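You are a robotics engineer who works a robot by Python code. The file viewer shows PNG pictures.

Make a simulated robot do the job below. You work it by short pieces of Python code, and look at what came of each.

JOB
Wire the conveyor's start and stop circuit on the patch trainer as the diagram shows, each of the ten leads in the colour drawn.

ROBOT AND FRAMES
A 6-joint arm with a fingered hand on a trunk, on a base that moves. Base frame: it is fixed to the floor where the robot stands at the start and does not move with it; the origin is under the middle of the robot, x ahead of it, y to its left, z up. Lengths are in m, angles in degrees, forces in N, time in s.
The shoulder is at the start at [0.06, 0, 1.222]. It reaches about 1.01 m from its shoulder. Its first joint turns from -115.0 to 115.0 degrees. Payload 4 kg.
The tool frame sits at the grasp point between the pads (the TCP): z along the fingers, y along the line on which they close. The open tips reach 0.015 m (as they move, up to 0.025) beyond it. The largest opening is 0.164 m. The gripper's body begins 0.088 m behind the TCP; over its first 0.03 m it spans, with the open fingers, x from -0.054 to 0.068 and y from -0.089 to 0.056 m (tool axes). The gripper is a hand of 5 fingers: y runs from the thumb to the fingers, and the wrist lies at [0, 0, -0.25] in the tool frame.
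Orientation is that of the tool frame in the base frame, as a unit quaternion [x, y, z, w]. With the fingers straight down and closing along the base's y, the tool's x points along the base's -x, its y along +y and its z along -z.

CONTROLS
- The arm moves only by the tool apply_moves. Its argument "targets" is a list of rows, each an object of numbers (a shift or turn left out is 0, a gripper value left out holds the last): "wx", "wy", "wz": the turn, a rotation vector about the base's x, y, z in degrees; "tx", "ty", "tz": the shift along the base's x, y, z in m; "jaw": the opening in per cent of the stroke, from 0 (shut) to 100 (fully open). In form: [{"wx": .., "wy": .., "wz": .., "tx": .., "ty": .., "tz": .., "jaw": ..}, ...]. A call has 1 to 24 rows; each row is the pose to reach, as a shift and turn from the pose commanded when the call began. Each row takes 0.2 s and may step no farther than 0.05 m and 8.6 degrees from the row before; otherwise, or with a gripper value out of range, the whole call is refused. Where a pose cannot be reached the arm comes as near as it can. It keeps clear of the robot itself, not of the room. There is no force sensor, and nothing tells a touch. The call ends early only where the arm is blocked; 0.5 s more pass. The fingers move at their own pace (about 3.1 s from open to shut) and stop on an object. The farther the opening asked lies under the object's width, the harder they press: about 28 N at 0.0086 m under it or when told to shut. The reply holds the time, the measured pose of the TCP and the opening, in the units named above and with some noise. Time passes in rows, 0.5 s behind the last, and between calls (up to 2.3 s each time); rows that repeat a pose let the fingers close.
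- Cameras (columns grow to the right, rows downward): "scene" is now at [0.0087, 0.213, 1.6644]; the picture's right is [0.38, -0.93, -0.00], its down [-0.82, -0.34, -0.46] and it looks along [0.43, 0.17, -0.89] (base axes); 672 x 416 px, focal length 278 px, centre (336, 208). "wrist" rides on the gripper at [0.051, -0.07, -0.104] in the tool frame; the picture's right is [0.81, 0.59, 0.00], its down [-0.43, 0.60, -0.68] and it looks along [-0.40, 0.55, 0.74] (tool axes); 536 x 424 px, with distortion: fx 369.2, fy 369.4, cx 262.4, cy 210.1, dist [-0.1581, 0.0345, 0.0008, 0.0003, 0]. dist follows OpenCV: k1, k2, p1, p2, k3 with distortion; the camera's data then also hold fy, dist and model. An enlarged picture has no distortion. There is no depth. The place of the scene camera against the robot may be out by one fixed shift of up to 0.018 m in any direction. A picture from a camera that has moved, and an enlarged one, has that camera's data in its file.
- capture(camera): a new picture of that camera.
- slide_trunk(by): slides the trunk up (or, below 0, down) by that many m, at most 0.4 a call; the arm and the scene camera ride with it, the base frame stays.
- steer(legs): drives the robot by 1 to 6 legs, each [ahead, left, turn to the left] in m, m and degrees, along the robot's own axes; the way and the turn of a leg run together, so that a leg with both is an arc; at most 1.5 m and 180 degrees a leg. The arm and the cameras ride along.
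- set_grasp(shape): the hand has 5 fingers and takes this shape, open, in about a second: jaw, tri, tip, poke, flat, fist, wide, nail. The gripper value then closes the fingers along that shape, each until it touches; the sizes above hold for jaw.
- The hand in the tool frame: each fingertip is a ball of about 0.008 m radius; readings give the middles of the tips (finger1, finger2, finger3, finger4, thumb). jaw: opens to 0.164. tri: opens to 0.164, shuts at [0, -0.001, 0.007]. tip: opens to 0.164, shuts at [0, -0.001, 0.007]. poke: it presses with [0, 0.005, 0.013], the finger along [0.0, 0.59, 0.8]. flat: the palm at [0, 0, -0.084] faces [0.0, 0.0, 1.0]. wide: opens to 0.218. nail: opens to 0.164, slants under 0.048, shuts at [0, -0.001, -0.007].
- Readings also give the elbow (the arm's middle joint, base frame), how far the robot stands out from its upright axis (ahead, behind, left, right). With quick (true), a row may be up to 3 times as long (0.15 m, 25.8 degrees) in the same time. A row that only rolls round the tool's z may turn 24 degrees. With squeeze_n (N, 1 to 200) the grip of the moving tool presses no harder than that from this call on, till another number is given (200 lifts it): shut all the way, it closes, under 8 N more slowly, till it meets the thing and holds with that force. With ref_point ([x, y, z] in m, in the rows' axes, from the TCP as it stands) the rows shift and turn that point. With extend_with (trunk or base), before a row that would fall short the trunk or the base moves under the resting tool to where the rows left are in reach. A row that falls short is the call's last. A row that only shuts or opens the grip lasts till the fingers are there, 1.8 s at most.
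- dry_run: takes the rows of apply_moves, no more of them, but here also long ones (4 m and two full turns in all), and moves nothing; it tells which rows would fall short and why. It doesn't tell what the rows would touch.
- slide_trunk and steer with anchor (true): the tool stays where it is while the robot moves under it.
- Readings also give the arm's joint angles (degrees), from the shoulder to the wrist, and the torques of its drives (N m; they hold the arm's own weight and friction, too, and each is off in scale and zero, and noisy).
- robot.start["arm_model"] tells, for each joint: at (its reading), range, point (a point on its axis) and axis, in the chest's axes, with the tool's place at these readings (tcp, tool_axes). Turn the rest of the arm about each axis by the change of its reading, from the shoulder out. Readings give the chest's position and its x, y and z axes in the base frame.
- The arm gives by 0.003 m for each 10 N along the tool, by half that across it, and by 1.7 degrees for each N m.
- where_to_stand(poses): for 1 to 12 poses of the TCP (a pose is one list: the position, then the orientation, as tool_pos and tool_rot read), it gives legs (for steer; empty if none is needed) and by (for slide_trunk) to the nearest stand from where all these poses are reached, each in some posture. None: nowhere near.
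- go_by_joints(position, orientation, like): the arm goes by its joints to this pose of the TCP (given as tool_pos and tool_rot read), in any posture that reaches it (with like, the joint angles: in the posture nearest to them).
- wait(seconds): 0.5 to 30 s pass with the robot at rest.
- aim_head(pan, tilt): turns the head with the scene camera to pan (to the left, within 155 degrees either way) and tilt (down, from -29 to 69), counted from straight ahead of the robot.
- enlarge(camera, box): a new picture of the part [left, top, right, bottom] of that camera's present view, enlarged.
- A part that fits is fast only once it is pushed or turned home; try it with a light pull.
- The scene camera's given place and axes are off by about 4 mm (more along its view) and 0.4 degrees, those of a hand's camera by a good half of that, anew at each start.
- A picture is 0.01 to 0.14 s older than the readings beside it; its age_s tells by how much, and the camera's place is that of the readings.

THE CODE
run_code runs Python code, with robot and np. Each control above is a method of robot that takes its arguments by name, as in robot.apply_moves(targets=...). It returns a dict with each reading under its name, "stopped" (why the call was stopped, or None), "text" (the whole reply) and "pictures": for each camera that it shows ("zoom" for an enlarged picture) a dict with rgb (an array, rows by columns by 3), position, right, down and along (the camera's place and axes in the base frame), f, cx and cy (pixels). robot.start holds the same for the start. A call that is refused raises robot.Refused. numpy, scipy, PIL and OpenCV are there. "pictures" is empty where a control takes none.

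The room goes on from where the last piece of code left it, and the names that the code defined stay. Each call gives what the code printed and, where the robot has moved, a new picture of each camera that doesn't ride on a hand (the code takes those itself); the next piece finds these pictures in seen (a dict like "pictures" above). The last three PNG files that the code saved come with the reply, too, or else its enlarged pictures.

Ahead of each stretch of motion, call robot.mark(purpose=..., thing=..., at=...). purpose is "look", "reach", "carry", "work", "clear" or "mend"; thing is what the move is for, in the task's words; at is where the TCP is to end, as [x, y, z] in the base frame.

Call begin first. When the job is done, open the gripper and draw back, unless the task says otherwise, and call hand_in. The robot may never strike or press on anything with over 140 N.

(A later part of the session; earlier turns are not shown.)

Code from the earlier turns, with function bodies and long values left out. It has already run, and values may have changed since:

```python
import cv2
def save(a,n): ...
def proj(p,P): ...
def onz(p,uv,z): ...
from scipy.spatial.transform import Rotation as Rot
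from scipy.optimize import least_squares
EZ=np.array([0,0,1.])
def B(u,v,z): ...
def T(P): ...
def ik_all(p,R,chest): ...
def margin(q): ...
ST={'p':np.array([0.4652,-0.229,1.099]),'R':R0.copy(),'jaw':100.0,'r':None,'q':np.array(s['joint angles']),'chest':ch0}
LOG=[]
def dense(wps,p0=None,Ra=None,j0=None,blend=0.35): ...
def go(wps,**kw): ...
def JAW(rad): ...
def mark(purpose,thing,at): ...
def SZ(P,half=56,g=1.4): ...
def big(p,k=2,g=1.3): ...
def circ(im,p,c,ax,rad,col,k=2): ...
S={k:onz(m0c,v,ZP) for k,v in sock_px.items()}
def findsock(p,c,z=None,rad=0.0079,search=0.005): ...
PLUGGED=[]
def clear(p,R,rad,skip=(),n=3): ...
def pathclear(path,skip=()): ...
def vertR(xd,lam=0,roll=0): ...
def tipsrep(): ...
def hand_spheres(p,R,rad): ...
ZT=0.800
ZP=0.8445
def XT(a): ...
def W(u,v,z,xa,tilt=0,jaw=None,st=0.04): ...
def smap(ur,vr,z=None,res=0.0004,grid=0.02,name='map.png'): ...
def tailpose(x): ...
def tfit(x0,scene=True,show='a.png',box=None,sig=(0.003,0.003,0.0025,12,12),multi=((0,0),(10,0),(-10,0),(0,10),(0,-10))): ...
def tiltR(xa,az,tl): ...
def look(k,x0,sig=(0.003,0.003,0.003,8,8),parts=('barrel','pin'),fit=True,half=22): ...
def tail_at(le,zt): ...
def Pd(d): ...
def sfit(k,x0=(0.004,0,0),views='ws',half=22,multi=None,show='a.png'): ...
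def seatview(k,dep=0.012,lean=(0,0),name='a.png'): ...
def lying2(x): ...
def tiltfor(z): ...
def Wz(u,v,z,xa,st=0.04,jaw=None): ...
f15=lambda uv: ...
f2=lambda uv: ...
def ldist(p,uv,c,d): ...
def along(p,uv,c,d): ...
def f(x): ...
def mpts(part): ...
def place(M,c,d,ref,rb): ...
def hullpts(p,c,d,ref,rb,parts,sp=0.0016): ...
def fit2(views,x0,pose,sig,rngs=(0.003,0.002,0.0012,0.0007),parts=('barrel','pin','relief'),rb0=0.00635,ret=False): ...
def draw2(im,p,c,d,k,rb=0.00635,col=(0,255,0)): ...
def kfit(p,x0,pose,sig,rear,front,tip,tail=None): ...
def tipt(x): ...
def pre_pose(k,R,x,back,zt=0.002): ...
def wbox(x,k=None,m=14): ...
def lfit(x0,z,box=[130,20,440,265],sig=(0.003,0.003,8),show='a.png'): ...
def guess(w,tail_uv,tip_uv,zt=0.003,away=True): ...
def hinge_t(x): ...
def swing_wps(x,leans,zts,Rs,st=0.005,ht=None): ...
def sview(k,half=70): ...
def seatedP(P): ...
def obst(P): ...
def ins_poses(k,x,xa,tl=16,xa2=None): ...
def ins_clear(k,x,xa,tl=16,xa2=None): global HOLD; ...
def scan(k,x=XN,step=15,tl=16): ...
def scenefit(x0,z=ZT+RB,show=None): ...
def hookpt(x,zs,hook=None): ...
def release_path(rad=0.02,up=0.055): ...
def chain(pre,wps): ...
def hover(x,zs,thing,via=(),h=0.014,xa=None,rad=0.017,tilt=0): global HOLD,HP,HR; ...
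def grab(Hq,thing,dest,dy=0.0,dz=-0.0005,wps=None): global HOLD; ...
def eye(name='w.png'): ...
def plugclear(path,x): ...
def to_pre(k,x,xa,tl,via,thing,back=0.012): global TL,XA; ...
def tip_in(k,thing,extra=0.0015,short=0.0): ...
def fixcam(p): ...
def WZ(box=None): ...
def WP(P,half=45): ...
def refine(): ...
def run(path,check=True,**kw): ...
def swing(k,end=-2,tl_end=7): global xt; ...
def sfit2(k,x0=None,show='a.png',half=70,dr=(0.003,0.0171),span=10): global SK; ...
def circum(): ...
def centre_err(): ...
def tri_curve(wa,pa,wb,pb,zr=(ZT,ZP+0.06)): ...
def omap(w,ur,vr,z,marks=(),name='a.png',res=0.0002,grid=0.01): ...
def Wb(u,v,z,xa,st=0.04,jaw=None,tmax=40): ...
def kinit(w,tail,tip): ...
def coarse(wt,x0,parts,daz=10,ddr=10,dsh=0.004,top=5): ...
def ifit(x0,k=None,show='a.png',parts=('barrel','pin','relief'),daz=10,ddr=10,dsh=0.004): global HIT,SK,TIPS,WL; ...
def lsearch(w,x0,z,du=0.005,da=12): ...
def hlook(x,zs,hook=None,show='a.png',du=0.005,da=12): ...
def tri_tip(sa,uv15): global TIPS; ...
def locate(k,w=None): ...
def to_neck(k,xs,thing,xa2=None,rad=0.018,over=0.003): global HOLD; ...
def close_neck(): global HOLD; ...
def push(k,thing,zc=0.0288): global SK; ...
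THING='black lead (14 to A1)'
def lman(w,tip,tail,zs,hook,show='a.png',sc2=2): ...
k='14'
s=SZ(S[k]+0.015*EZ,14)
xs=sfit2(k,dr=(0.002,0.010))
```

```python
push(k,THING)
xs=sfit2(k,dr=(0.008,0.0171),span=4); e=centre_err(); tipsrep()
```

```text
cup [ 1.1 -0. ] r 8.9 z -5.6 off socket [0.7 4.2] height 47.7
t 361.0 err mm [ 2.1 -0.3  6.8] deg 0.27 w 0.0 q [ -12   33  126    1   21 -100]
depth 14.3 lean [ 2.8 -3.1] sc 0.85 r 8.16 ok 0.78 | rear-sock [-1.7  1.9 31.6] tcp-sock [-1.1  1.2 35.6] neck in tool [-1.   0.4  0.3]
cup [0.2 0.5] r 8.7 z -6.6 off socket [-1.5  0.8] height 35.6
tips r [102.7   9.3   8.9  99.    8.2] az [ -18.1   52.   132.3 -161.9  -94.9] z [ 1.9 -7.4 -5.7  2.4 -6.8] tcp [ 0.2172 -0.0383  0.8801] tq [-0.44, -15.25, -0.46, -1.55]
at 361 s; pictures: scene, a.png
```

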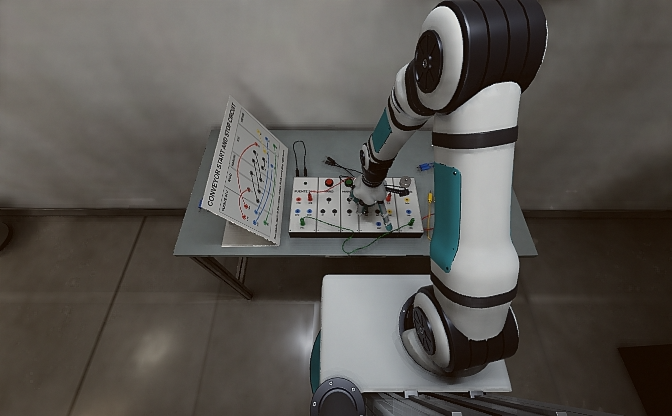

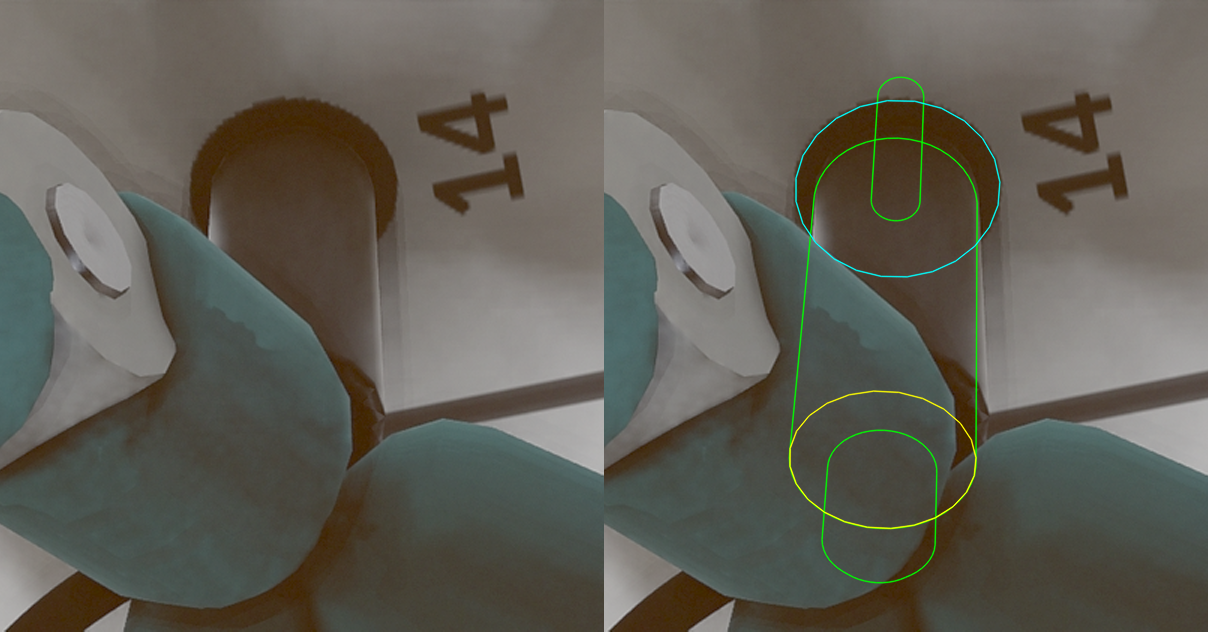

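```python
def stretch(w,lo=1,hi=60,sc=1.5):
    a=w['rgb'].astype(np.float32); g=a.mean(2); l,h=np.percentile(g,lo),np.percentile(g,hi)
    return cv2.resize(np.clip((a-l*0.8)/(h-l*0.8),0,1)**0.6*255,None,fx=sc,fy=sc,interpolation=cv2.INTER_CUBIC).clip(0,255).astype(np.uint8)
def avgz(P,half,n=4):
    ws=[WP(P,half) for _ in range(n)]; w=dict(ws[0]); w['rgb']=np.mean([x['rgb'] for x in ws],0).astype(np.uint8); return w
def gapview(k,half=42,name='a.png'):
    w=WP(S[k]+0.004*EZ,half); P,rad,e,ok=findsock(w,S[k],search=0.004); im=stretch(w,1,35,1.3); im2=im.copy()
    circ(im2,w,P,EZ,0.008,(0,255,255),1.3)
    for g,col in((0.0005,(0,255,0)),(0.0025,(255,255,0))): circ(im2,w,P+g*EZ,EZ,0.00635,col,1.3)
    save(np.hstack([im,im2]),name); print(np.round(1000*(T(P)-T(S[k])),1),rad,ok)
gapview(k)
print([ (round(l['clock']),round(1000*(l['tool_pos'][2]-ZP),1)) for l in LOG if 0.030<l['tool_pos'][2]-ZP<0.038])
```

```text
[0.3 0.3 0. ] 0.0081346952498026 0.7361111111111112
[(175, 33.4), (175, 33.0), (219, 33.6), (219, 37.0), (225, 37.3), (225, 34.6), (250, 35.5), (257, 36.3), (293, 30.2), (338, 35.3), (361, 36.4)]
at 361 s; pictures: a.png
```

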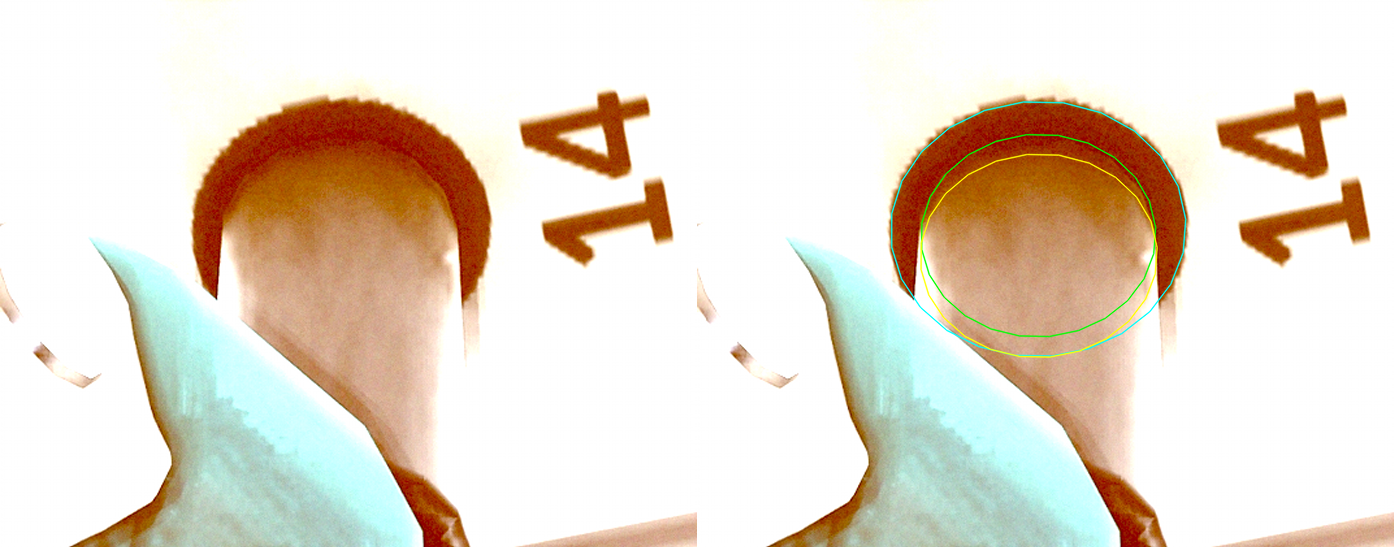

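```python
PLUGGED.append(k); HOLD=False
pre=release_path(); p0=pre[-1][0]; R0=pre[-1][1]
path=chain(pre,[(p0+0.02*EZ,R0,None,0.012),(p0+0.05*EZ,R0,None,0.03)])
mark('clear',THING,path[-1][0]); run(path)
xs=sfit2(k,dr=(0.010,0.0171),span=4)
w=eye()
m=smap((-0.06,0.40),(-0.12,0.39),res=0.0005)
```

```text
t 362.7 err mm [ 0.9 -1.8 -1.8] deg 0.27 w 0.0242 q [ -12   24  128    0   28 -100]
depth 11.4 lean [-3.5  0. ] sc 1.26 r 8.14 ok 0.50 | rear-sock [ 2.3 -0.  34.5] tcp-sock [-1.3  0.  88.8] neck in tool [ 1.6 -3.7 50.5]
at 363 s; pictures: scene, a.png, w.png, map.png
```

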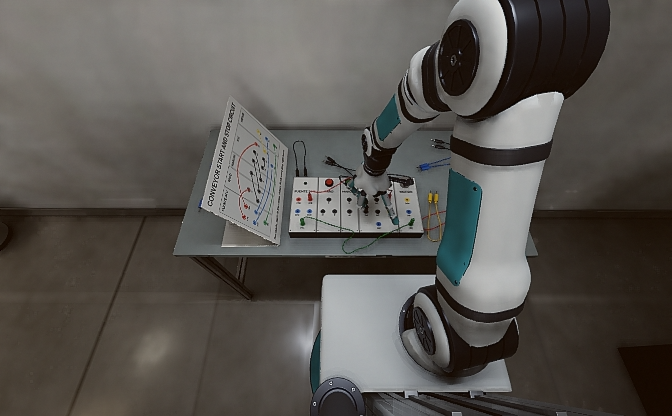

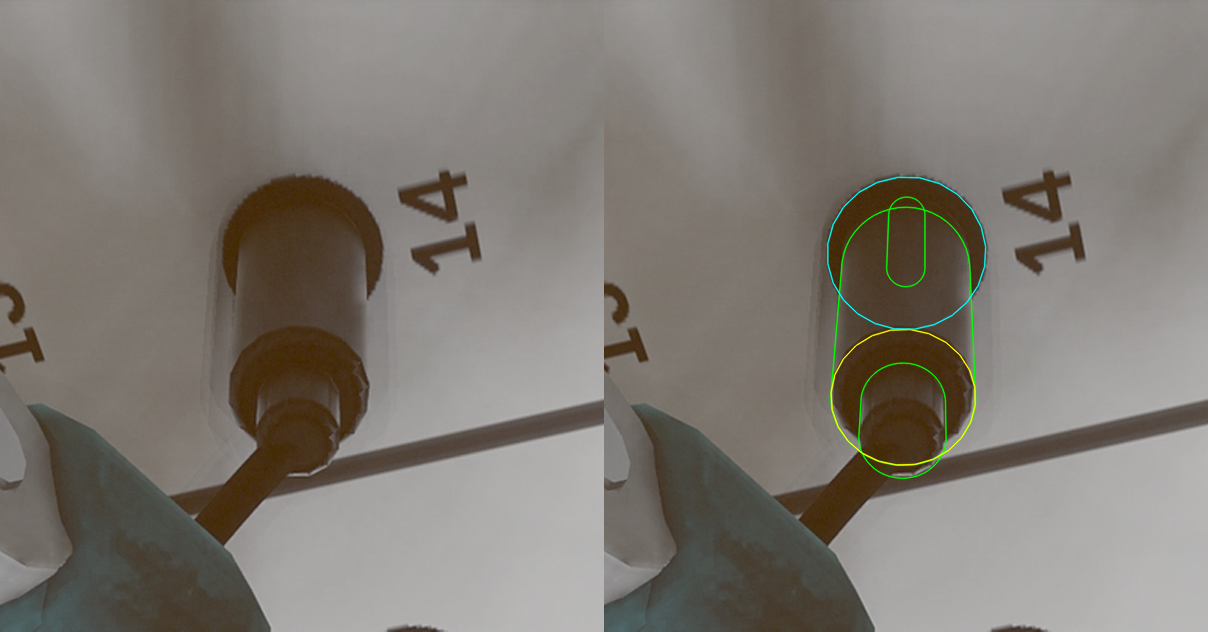

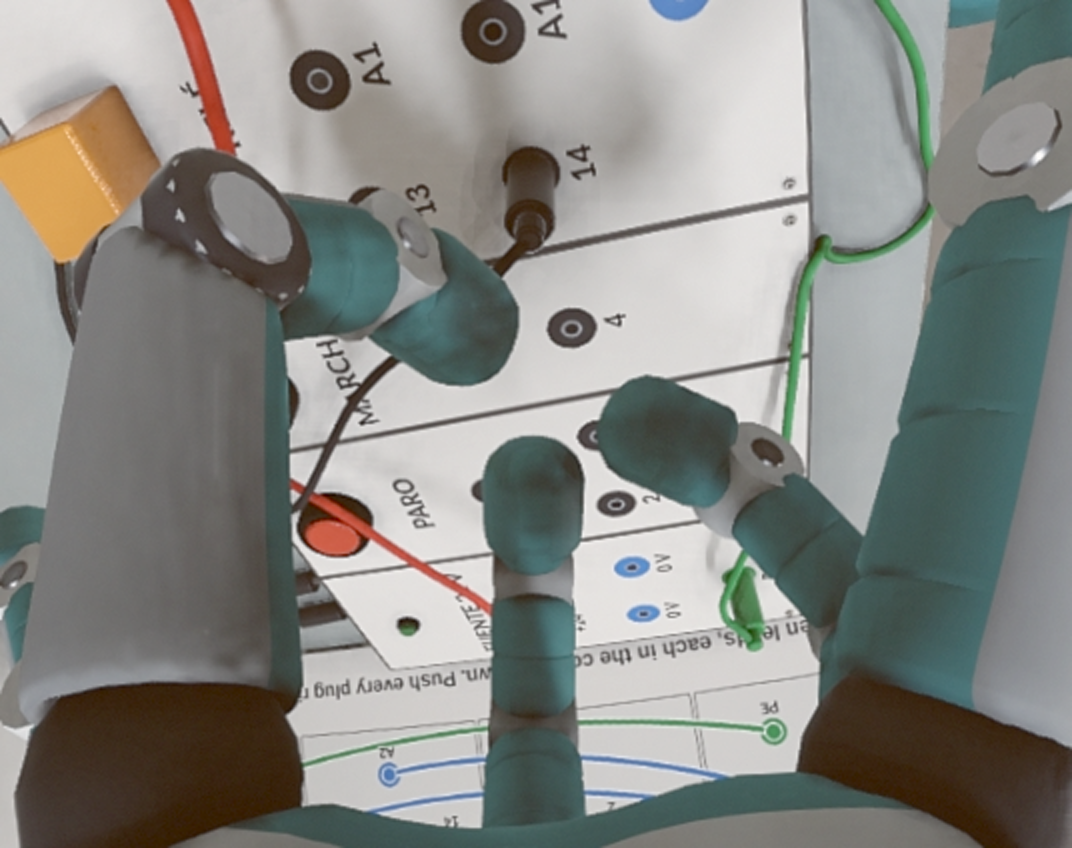

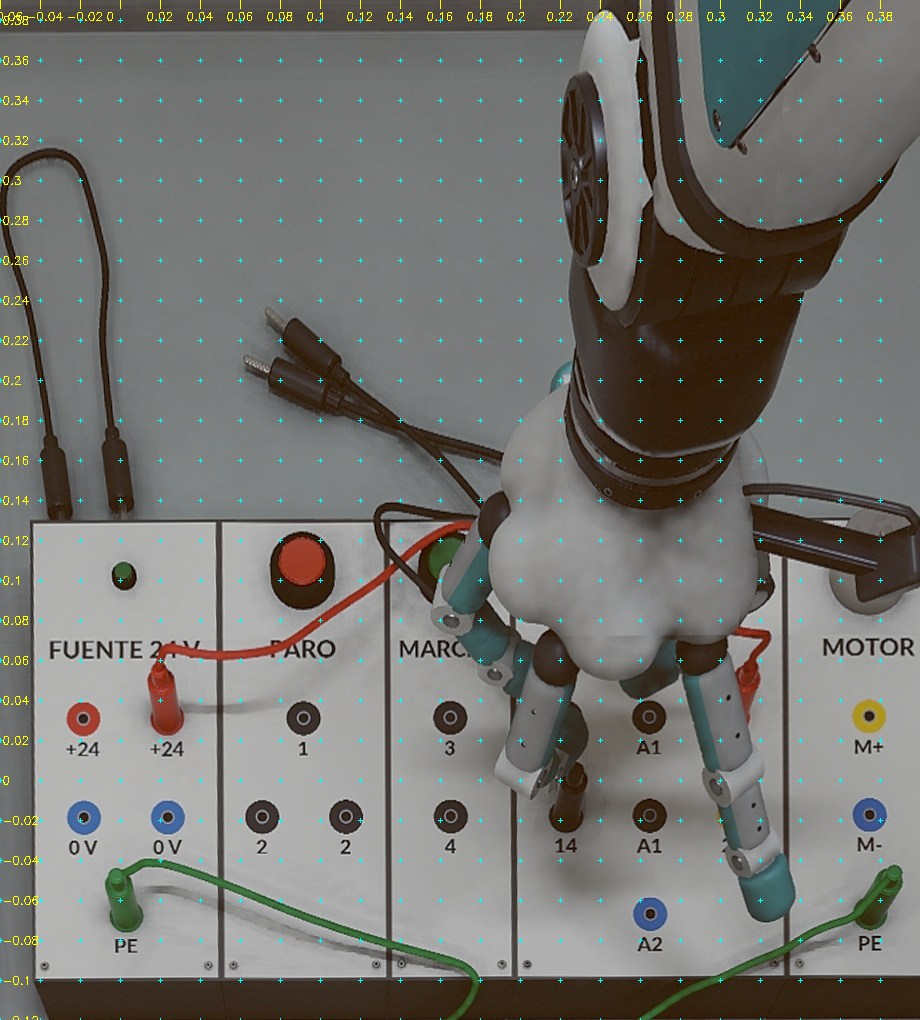

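```python
path=dense([W(0.25,0.03,1.0,245,0,JAW(0.017)),W(0.30,0.11,1.02,180,2)])
print(len(path),pathclear(path)); mark('reach',THING,B(0.27,0.2,0.805)); run(path)
w=eye()
m=smap((-0.06,0.40),(-0.12,0.39),res=0.0005)
```

```text
15 [((0.0483, 'plug 14', 'tip54'), 0), ((0.0587, 'plug 14', 'tip54'), 1)]
t 366.1 err mm [ 1.7 -0.2 -0.6] deg 0.35 w 0.0173 q [  0  29 102   0  47   1]
at 366 s; pictures: scene, w.png, map.png
```

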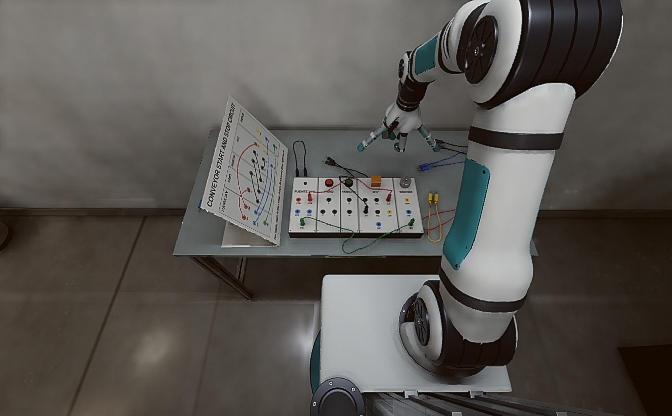

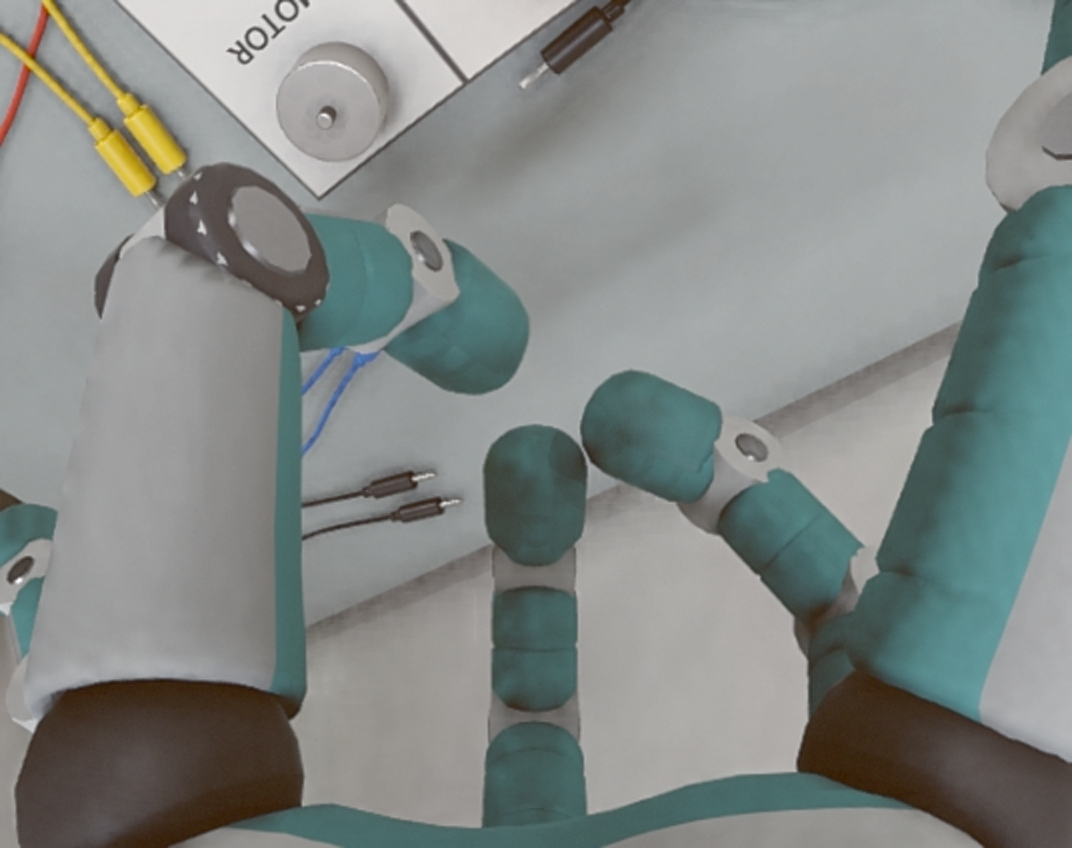

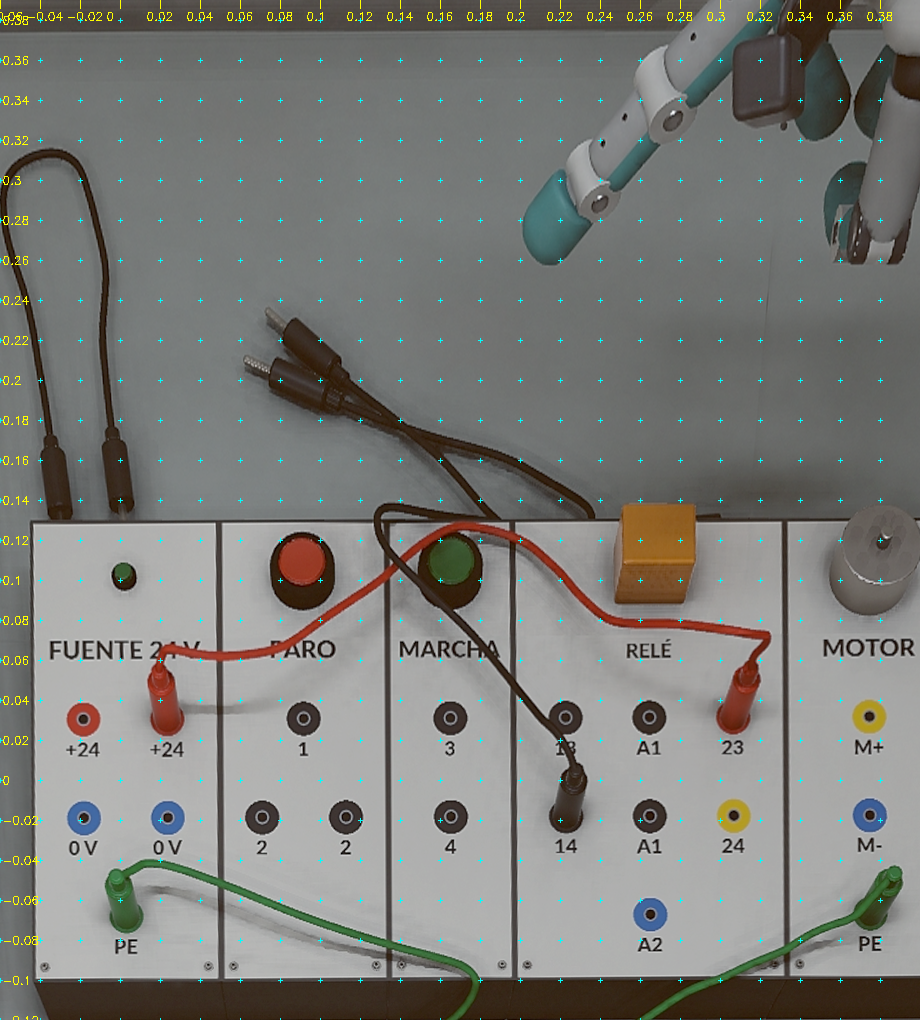

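```python
W_prev=WZ()
path=dense([W(0.205,0.165,0.965,42,0)])
print(len(path),pathclear(path)); mark('reach',THING,B(0.205,0.165,0.965)); run(path)
w=eye(); W1=WZ(); omap(W1,(0.08,0.34),(0.06,0.22),ZT+0.004,res=0.00022)
```

```text
18 [((0.0979, 'relay', 'tip126'), 15), ((0.0982, 'relay', 'tip126'), 16)]
t 370.0 err mm [ 2.5  0.5 -0.2] deg 0.65 w 0.0173 q [ -9  44  86   0  50 148]
at 370 s; pictures: scene, w.png, a.png
```

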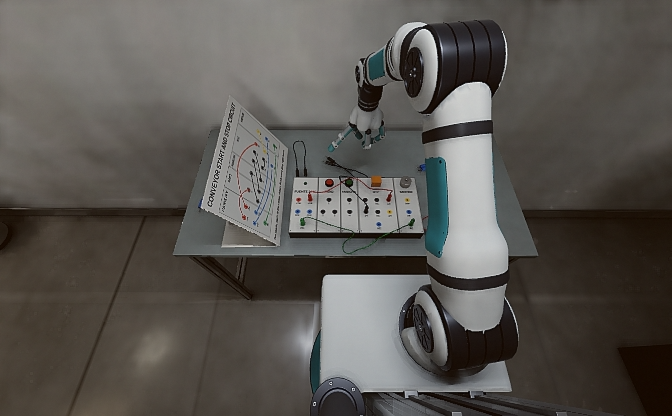

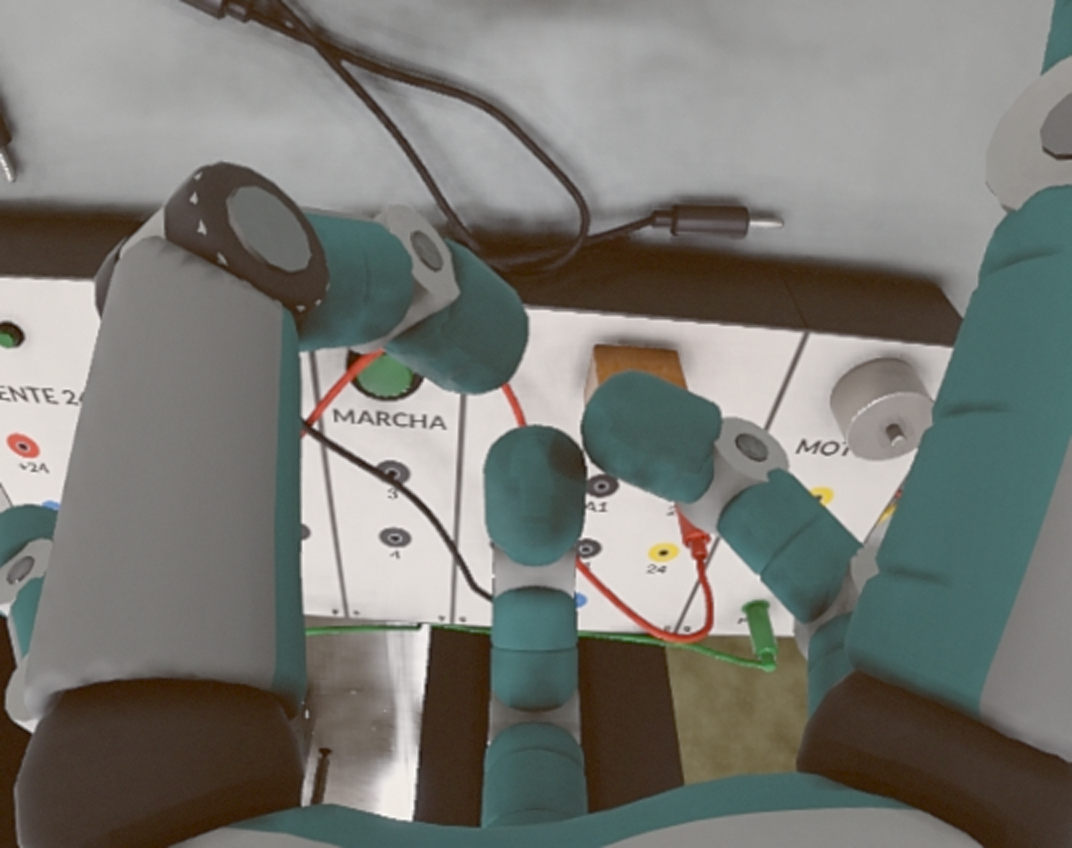

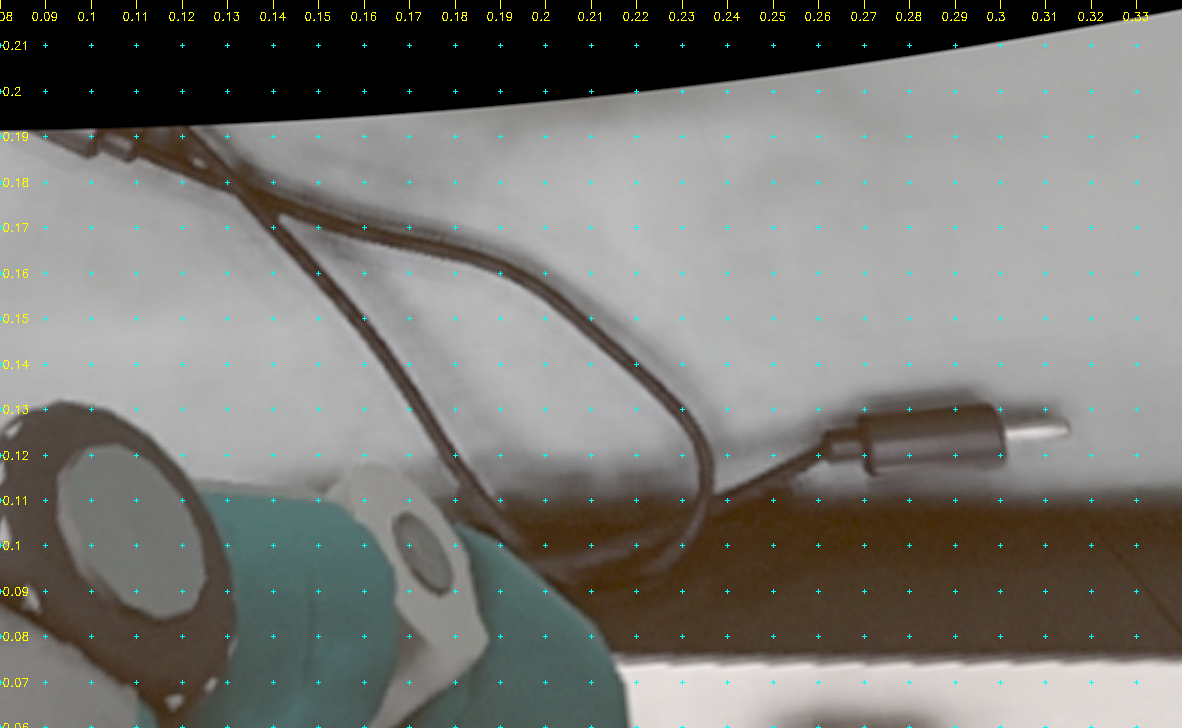

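```python
w=WP(B(0.235,0.115,0.81),90); save(stretch(w,0.5,70,2),'a.png')
Pg=B(0.287,0.124,ZT+0.0045); HOLD=False
out=[]
for xa in list(range(-60,61,10))+list(range(120,241,10)):
    for tl in range(0,50,5):
        for td in range(0,181,15):
            R=Rot.from_rotvec(np.cross(EZ,XT(td))*np.radians(tl)).as_matrix()@vertR(XT(xa))
            c=clear(Pg,R,0.019,skip=('bench',),n=1)[0]
            if c[0]<-0.002: continue
            P,rr,nm=hand_spheres(Pg,R,0.019); idl=min(P[i,2]-rr[i]-ZT for i in range(len(nm)) if nm[i] in('tip-18','tip198','cam','f-18','f198'))
            mg=max([margin(q) for q in ik_all(Pg,R,ST['chest'])]+[-99])
            out.append((tl,xa,td,c,round(idl,4),round(mg)))
out.sort()
for o in [o for o in out if o[4]>0][:60]: print(o)
```

```text
(40, 120, 45, (-0.0017, 'motor', 'f198'), np.float64(0.0063), -1)
(40, 210, 105, (-0.0017, 'box', 'tip270'), np.float64(0.0063), -17)
(45, 210, 105, (-0.001, 'box', 'tip270'), np.float64(0.0062), -99)
at 370 s; pictures: a.png
```

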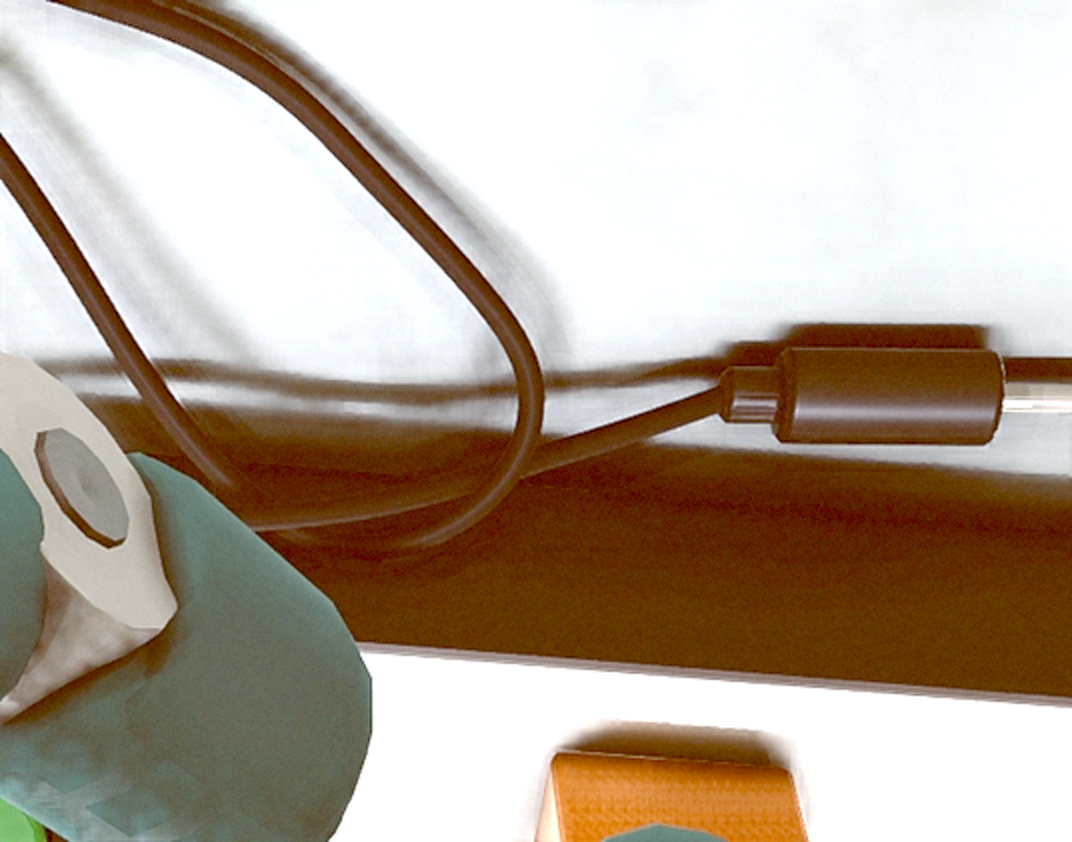

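```python
s=SZ(B(0.15,0.10,0.85),22); save(big(s,1.6,1.7),'s.png'); S1=s
w=WP(B(0.15,0.06,0.86),110); save(big(w,2,1.5),'w.png'); W2=w
print(np.round(T(s['position']),3),np.round(T(w['position']),3))
```

```text
[ 0.12  -0.494  1.665] [0.196 0.253 1.069]
at 370 s; pictures: s.png, w.png
```

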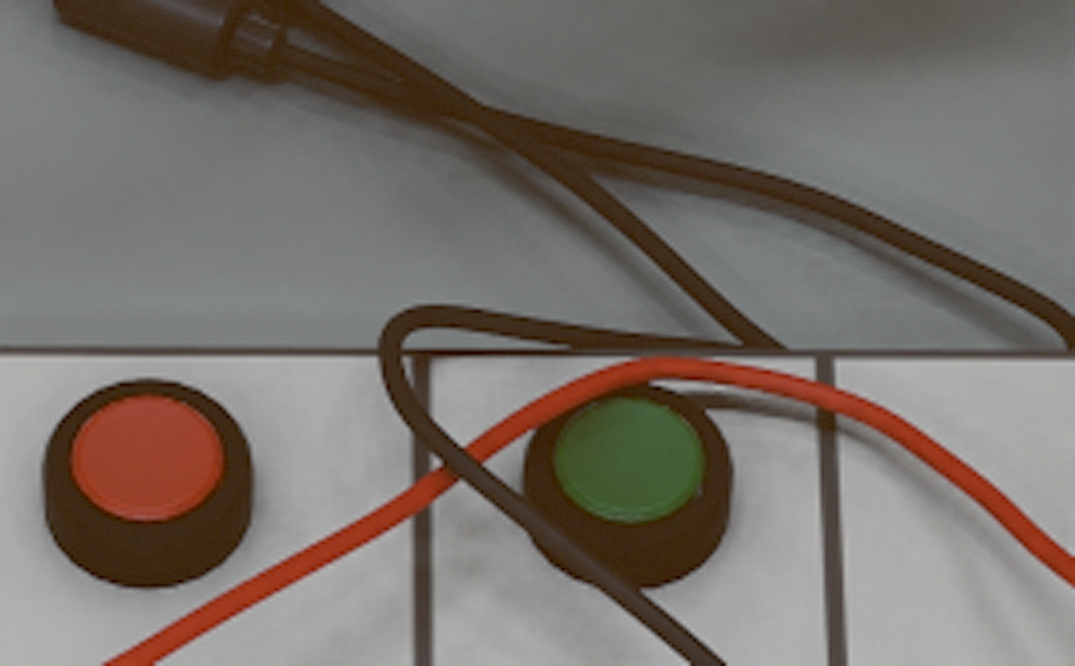

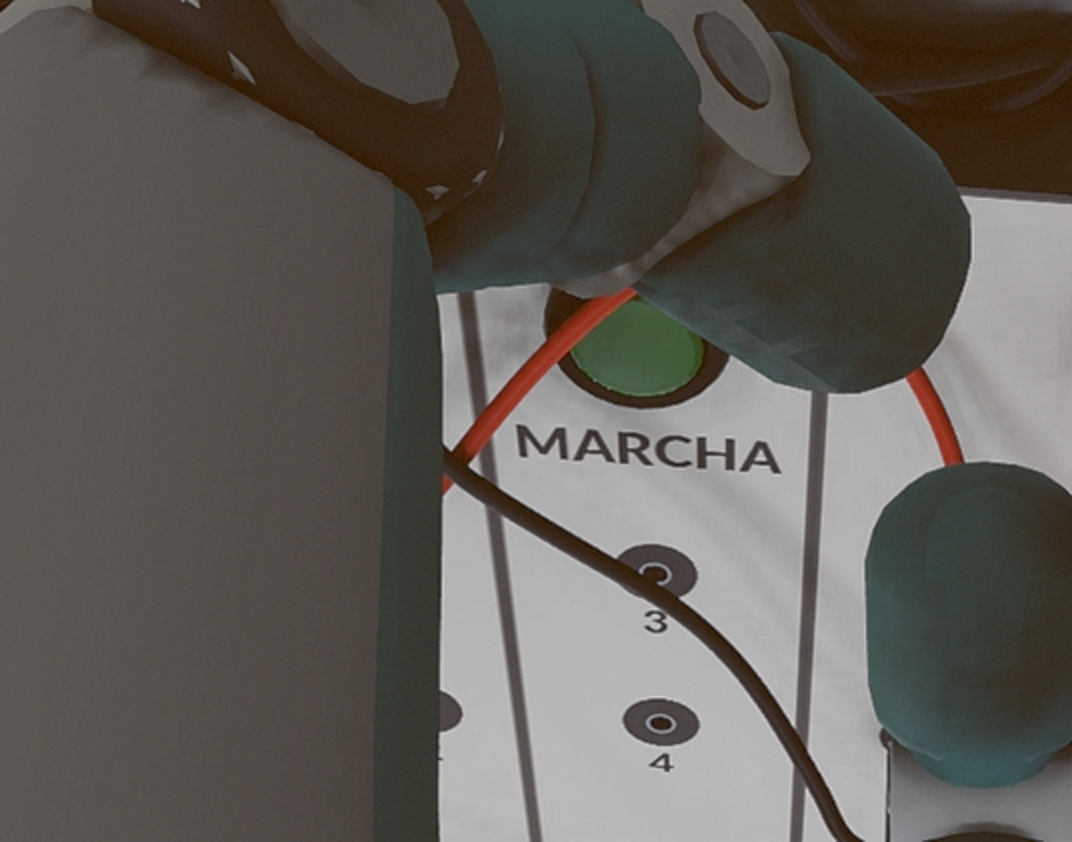

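```python
k16=2/1.6
blk=[(455,462),(500,500),(560,545),(620,590),(700,660)]
wb=[(443,455),(520,515),(600,560),(680,610),(760,690),(810,780),(845,838)]
Pb=tri_curve(S1,[(a*k16,b*k16) for a,b in blk],W2,wb)
red=[(440,482),(500,440),(560,402),(610,378)]
wr=[(443,490),(480,435),(530,380),(580,330),(632,293)]
Pr=tri_curve(S1,[(a*k16,b*k16) for a,b in red],W2,wr)
for uv in [(410,420),(390,370),(395,335),(430,315),(500,322),(560,332),(640,342),(720,350)]:
    print(uv,[np.round(T(onz(S1,f2((uv[0]*k16,uv[1]*k16)),z))[:2],4).tolist() for z in(0.83,0.84,0.85,0.86,0.87)])
```

```text
(568.75, 577.5) [0.137  0.0606 0.873 ] 0.5
(625.0, 625.0) [0.1434 0.0537 0.8735] 0.7
(700.0, 681.25) [0.1518 0.0465 0.873 ] 0.8
(775.0, 737.5) [0.1601 0.0393 0.8725] 0.7
(875.0, 825.0) [0.1712 0.0283 0.8715] 0.6
(550.0, 602.5) [0.1349 0.0582 0.8715] 0.4
(625.0, 550.0) [0.1436 0.0694 0.866 ] 0.2
(700.0, 502.5) [0.1525 0.0789 0.862 ] 0.3
(762.5, 472.5) [0.1599 0.0854 0.859 ] 0.5
(410, 420) [[0.1312, 0.0983], [0.1311, 0.0912], [0.131, 0.0841], [0.1308, 0.077], [0.1307, 0.0699]]
(390, 370) [[0.1282, 0.1075], [0.1281, 0.1003], [0.128, 0.0931], [0.1279, 0.0859], [0.1278, 0.0786]]
(395, 335) [[0.129, 0.114], [0.1289, 0.1067], [0.1288, 0.0994], [0.1286, 0.0921], [0.1285, 0.0848]]
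(430, 315) [[0.1343, 0.1177], [0.1341, 0.1104], [0.1339, 0.1031], [0.1337, 0.0957], [0.1336, 0.0884]]
(500, 322) [[0.1449, 0.1165], [0.1446, 0.1092], [0.1443, 0.1019], [0.144, 0.0946], [0.1437, 0.0873]]
(560, 332) [[0.1539, 0.1147], [0.1535, 0.1074], [0.1531, 0.1001], [0.1527, 0.0928], [0.1523, 0.0856]]
(640, 342) [[0.166, 0.113], [0.1654, 0.1057], [0.1649, 0.0984], [0.1643, 0.0912], [0.1638, 0.0839]]
(720, 350) [[0.178, 0.1116], [0.1773, 0.1043], [0.1766, 0.0971], [0.176, 0.0898], [0.1753, 0.0826]]
at 370 s; pictures: none, as the robot has not moved
```

```python
Pa=B(0.130,0.094,0.860)
for xa in (235,245,255,265,275): print(xa,clear(Pa,vertR(XT(xa)),0.014,n=3))
path=dense([W(0.15,0.12,0.95,170,0,JAW(0.014)),W(0.132,0.096,0.915,250,0),W(0.130,0.094,0.895,250,0,st=0.02)])
print(len(path),pathclear(path)); mark('reach',THING,Pa); run(path)
w=WP(Pa,130); W2=w; save(big(w,2,1.6),'w.png'); w_=eye('a.png')
```

```text
235 [(-0.0036, 'marcha', 'f270'), (-0.0006, 'paro', 'f54'), (0.0005, 'box', 'tip54')]
245 [(-0.0036, 'marcha', 'f270'), (-0.0028, 'paro', 'f54'), (0.0005, 'box', 'tip54')]
255 [(-0.0037, 'paro', 'f54'), (-0.003, 'marcha', 'f270'), (0.0005, 'box', 'tip54')]
265 [(-0.0037, 'paro', 'f54'), (-0.0015, 'marcha', 'f270'), (0.0005, 'box', 'tip54')]
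275 [(-0.0034, 'paro', 'f54'), (0.0005, 'box', 'tip54'), (0.0011, 'marcha', 'f270')]
28 [((0.0212, 'marcha', 'tip270'), 27), ((0.039, 'marcha', 'tip270'), 26)]
t 376.4 err mm [ 2.3  0.3 -0.5] deg 0.43 w 0.012 q [-18  45  97   0  38 -51]
at 376 s; pictures: scene, w.png, a.png
```

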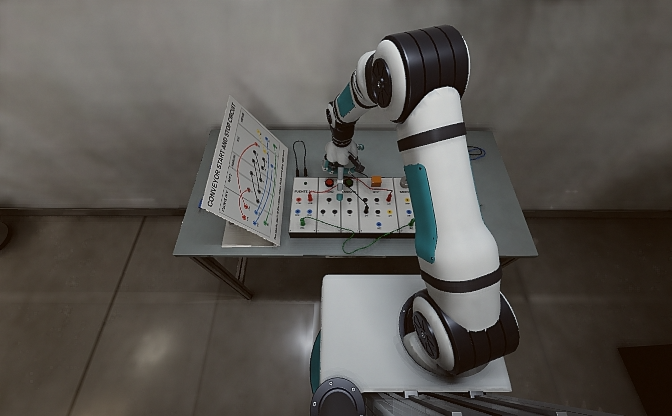

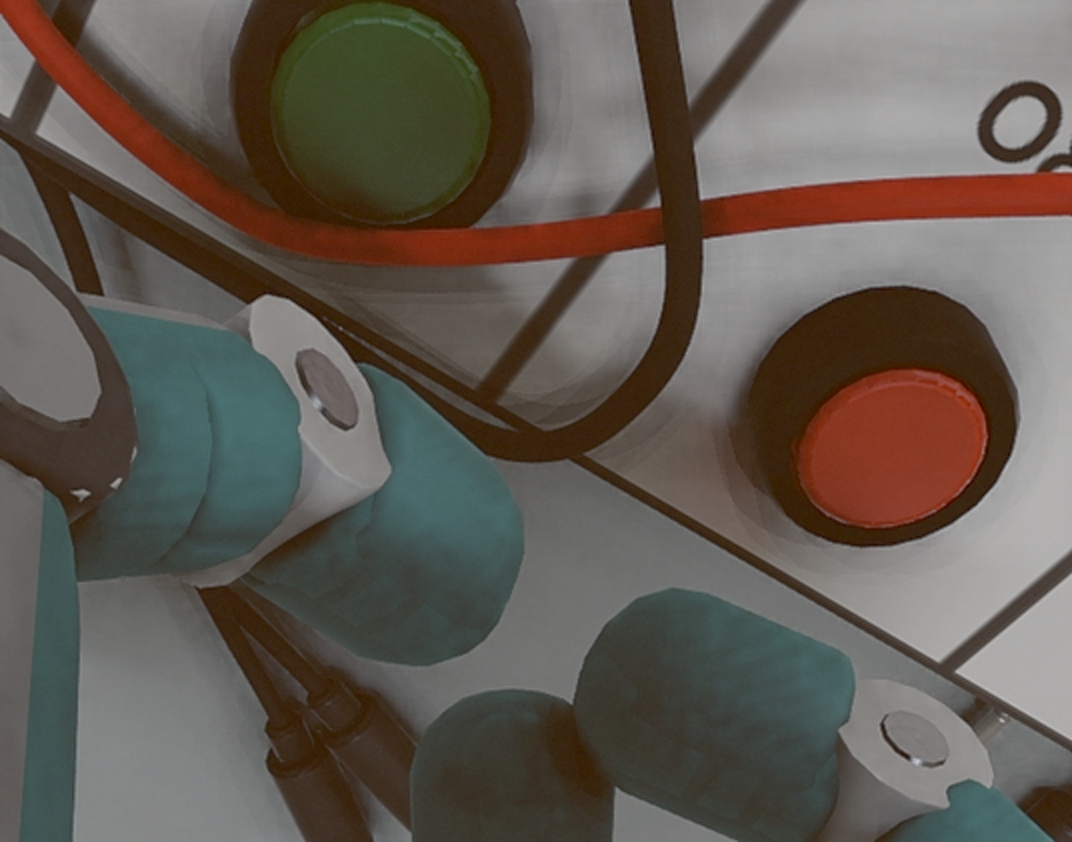

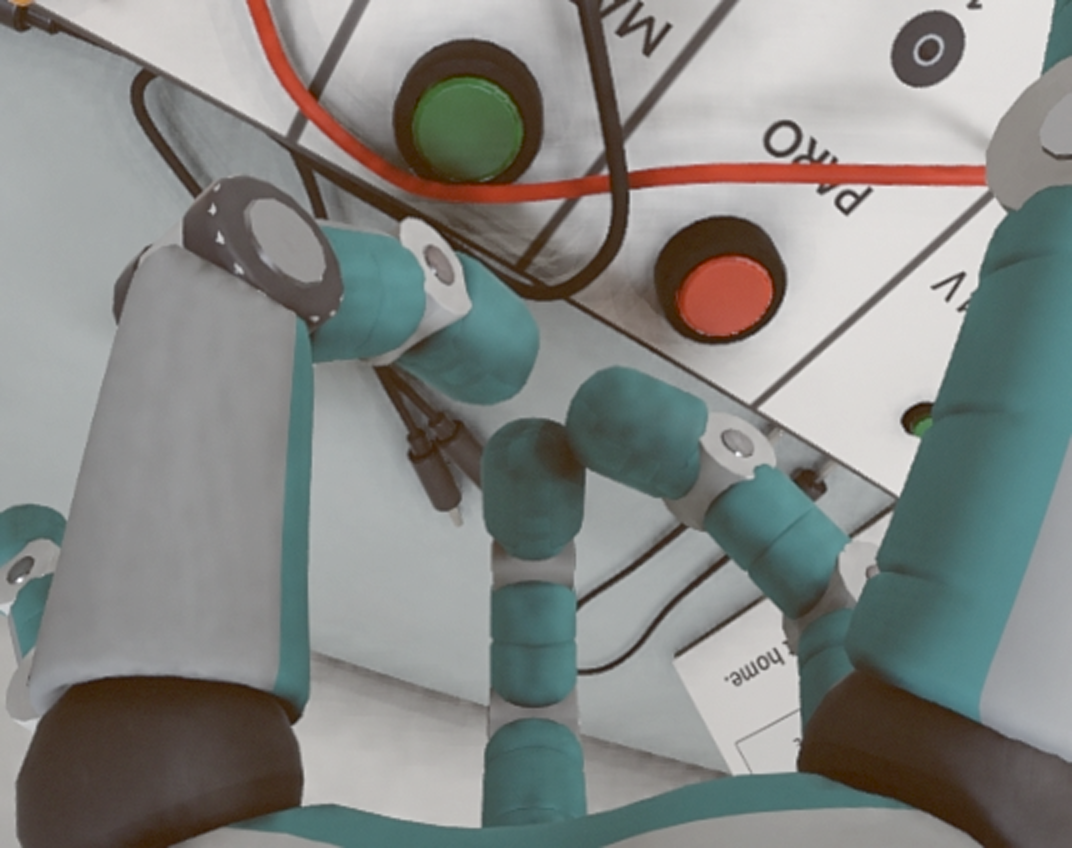

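```python
blk=[(455,462),(410,420),(390,370),(395,335),(410,320),(430,315),(470,318),(500,322)]
wb=[(655,20),(675,140),(684,250),(680,320),(655,378),(610,420),(565,442),(520,446),(480,434),(430,405),(380,370),(300,320),(200,258)]
Pb=tri_curve(S1,[(a*k16,b*k16) for a,b in blk],W2,wb); tipsrep()
print(np.round(T(W2['position']),3))
cb=[onz(W2,f2(uv),ZP+0.014) for uv in[(380,113),(892,448)]]; print([np.round(T(c),4) for c in cb])
```

```text
(568.75, 577.5) [0.137  0.0606 0.873 ] 0.6
(512.5, 525.0) [0.1307 0.0685 0.872 ] 0.2
(487.5, 462.5) [0.1285 0.127  0.803 ] 0.2
(493.75, 418.75) [0.1289 0.11   0.8355] 0.2
(512.5, 400.0) [0.1309 0.101  0.8515] 0.1
(537.5, 393.75) [0.1334 0.0829 0.8775] 0.2
(587.5, 397.5) [0.1398 0.1011 0.852 ] 0.1
(625.0, 402.5) [0.1442 0.1012 0.851 ] 0.2
tips r [118.   13.8  15.8 116.9  14.2] az [ -17.7   54.1  125.7 -162.3  -88. ] z [-10.5  -7.1  -7.7 -11.1  -6.7] tcp [0.1323 0.0943 0.8945] tq [-0.38, -33.05, -0.29, -6.89]
[0.183 0.023 0.999]
[array([0.1629, 0.0729, 0.8585]), array([0.0945, 0.0727, 0.8585])]
at 376 s; pictures: none, as the robot has not moved
```

```python
def polyd(uv,poly):
    a=poly[:-1][None]; b=poly[1:][None]; p=uv[:,None]; t=np.clip(((p-a)*(b-a)).sum(2)/((b-a)**2).sum(2),0,1); d=p-(a+t[...,None]*(b-a)); n=np.linalg.norm(d,axis=2); i=n.argmin(1); j=np.arange(len(uv))
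    e=(b-a)[0][i]; sg=np.sign(e[:,0]*d[j,i,1]-e[:,1]*d[j,i,0]); return n[j,i]*sg
def curvefit(wa,pa,wb,pb,z0,lam=1500):
    """points picked in view a (2x px), polyline in view b (2x px)"""
    pa=np.array([f2(p) for p in pa]); pb=np.array([f2(p) for p in pb]); t=np.linspace(0,len(pa)-1,2*len(pa)-1); pa=np.c_[np.interp(t,range(len(pa)),pa[:,0]),np.interp(t,range(len(pa)),pa[:,1])]; z0=np.interp(t,range(len(z0)),z0)
    def P(z): return np.array([onz(wa,u,h) for u,h in zip(pa,z)])
    def r(z):
        Q=P(z); s=np.r_[0,np.cumsum(np.linalg.norm(np.diff(Q,axis=0),axis=1))]; g=np.diff(z)/np.diff(s)
        return np.r_[polyd(proj(wb,Q),pb),np.diff(g)*lam/100]
    so=least_squares(r,z0,x_scale=0.001); Q=P(so.x); print('rms',np.std(so.fun[:len(pa)]).round(2)); return Q[::2]
sc_=[(620,590),(560,545),(500,500),(455,462),(410,420),(392,385),(388,355),(395,333),(410,320),(430,315),(470,318),(500,322),(560,332),(640,342),(720,350)]
wa=[(655,20),(675,140),(684,250),(680,320),(655,378),(610,420),(565,442),(520,446),(480,434),(430,405),(300,320),(200,258)]
Q=curvefit(W2,wa,S1,[(a*k16,b*k16) for a,b in sc_],[0.873,0.873,0.872,0.87,0.866,0.862,0.858,0.855,0.852,0.85,0.842,0.836])
print(np.round([T(q) for q in Q],4))
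```

```text
rms 0.93
[[0.1499 0.0483 0.8731]
 [0.1423 0.0551 0.8733]
 [0.1351 0.0627 0.8731]
 [0.1306 0.0687 0.8723]
 [0.128  0.0757 0.8709]
 [0.1278 0.0832 0.8685]
 [0.1288 0.0897 0.8653]
 [0.1307 0.0956 0.8601]
 [0.134  0.0989 0.8562]
 [0.1397 0.101  0.8523]
 [0.1561 0.1045 0.8436]
 [0.1689 0.1073 0.8373]]
at 376 s; pictures: none, as the robot has not moved
```

```python
off=ST['p']-ST['pm']; off[2]=0
Pa=B(0.1282,0.0855,0.8655); Ra=vertR(XT(263)); print(clear(Pa,Ra,0.014,n=3))
run(dense([(Pa+off+0.012*EZ,Ra,None,0.012),(Pa+off,Ra,None,0.006)])+[(Pa+off,Ra,0)],squeeze_n=5); HOLD=True; tipsrep()
w=eye('a.png')
mark('mend',THING,B(0.122,0.05,0.958))
go([W(0.128,0.078,0.90,263,0,0,0.012),W(0.122,0.05,0.958,263,0,0,0.015)])
w=eye(); m=smap((-0.0,0.36),(-0.06,0.28),res=0.0004)
```

```text
[(-0.0033, 'paro', 'f54'), (-0.0025, 'marcha', 'f270'), (0.006, 'box', 'tip54')]
t 378.7 err mm [ 0.4 -0.2  0.1] deg 0.31 w 0.0 q [-19  48  98   0  34 -64]
tips r [117.5   7.4   7.3 117.3   7.4] az [ -17.6   48.3  140.  -162.2  -86.9] z [-11.1  -2.4  -3.2  -9.8  -4.4] tcp [0.1263 0.0849 0.8656] tq [-0.86, -32.66, -0.27, -6.95]
t 380.8 err mm [ 2.3 -0.5 -2.1] deg 0.36 w 0.0 q [-20  33 107   0  40 -62]
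at 381 s; pictures: scene, a.png, w.png, map.png
```

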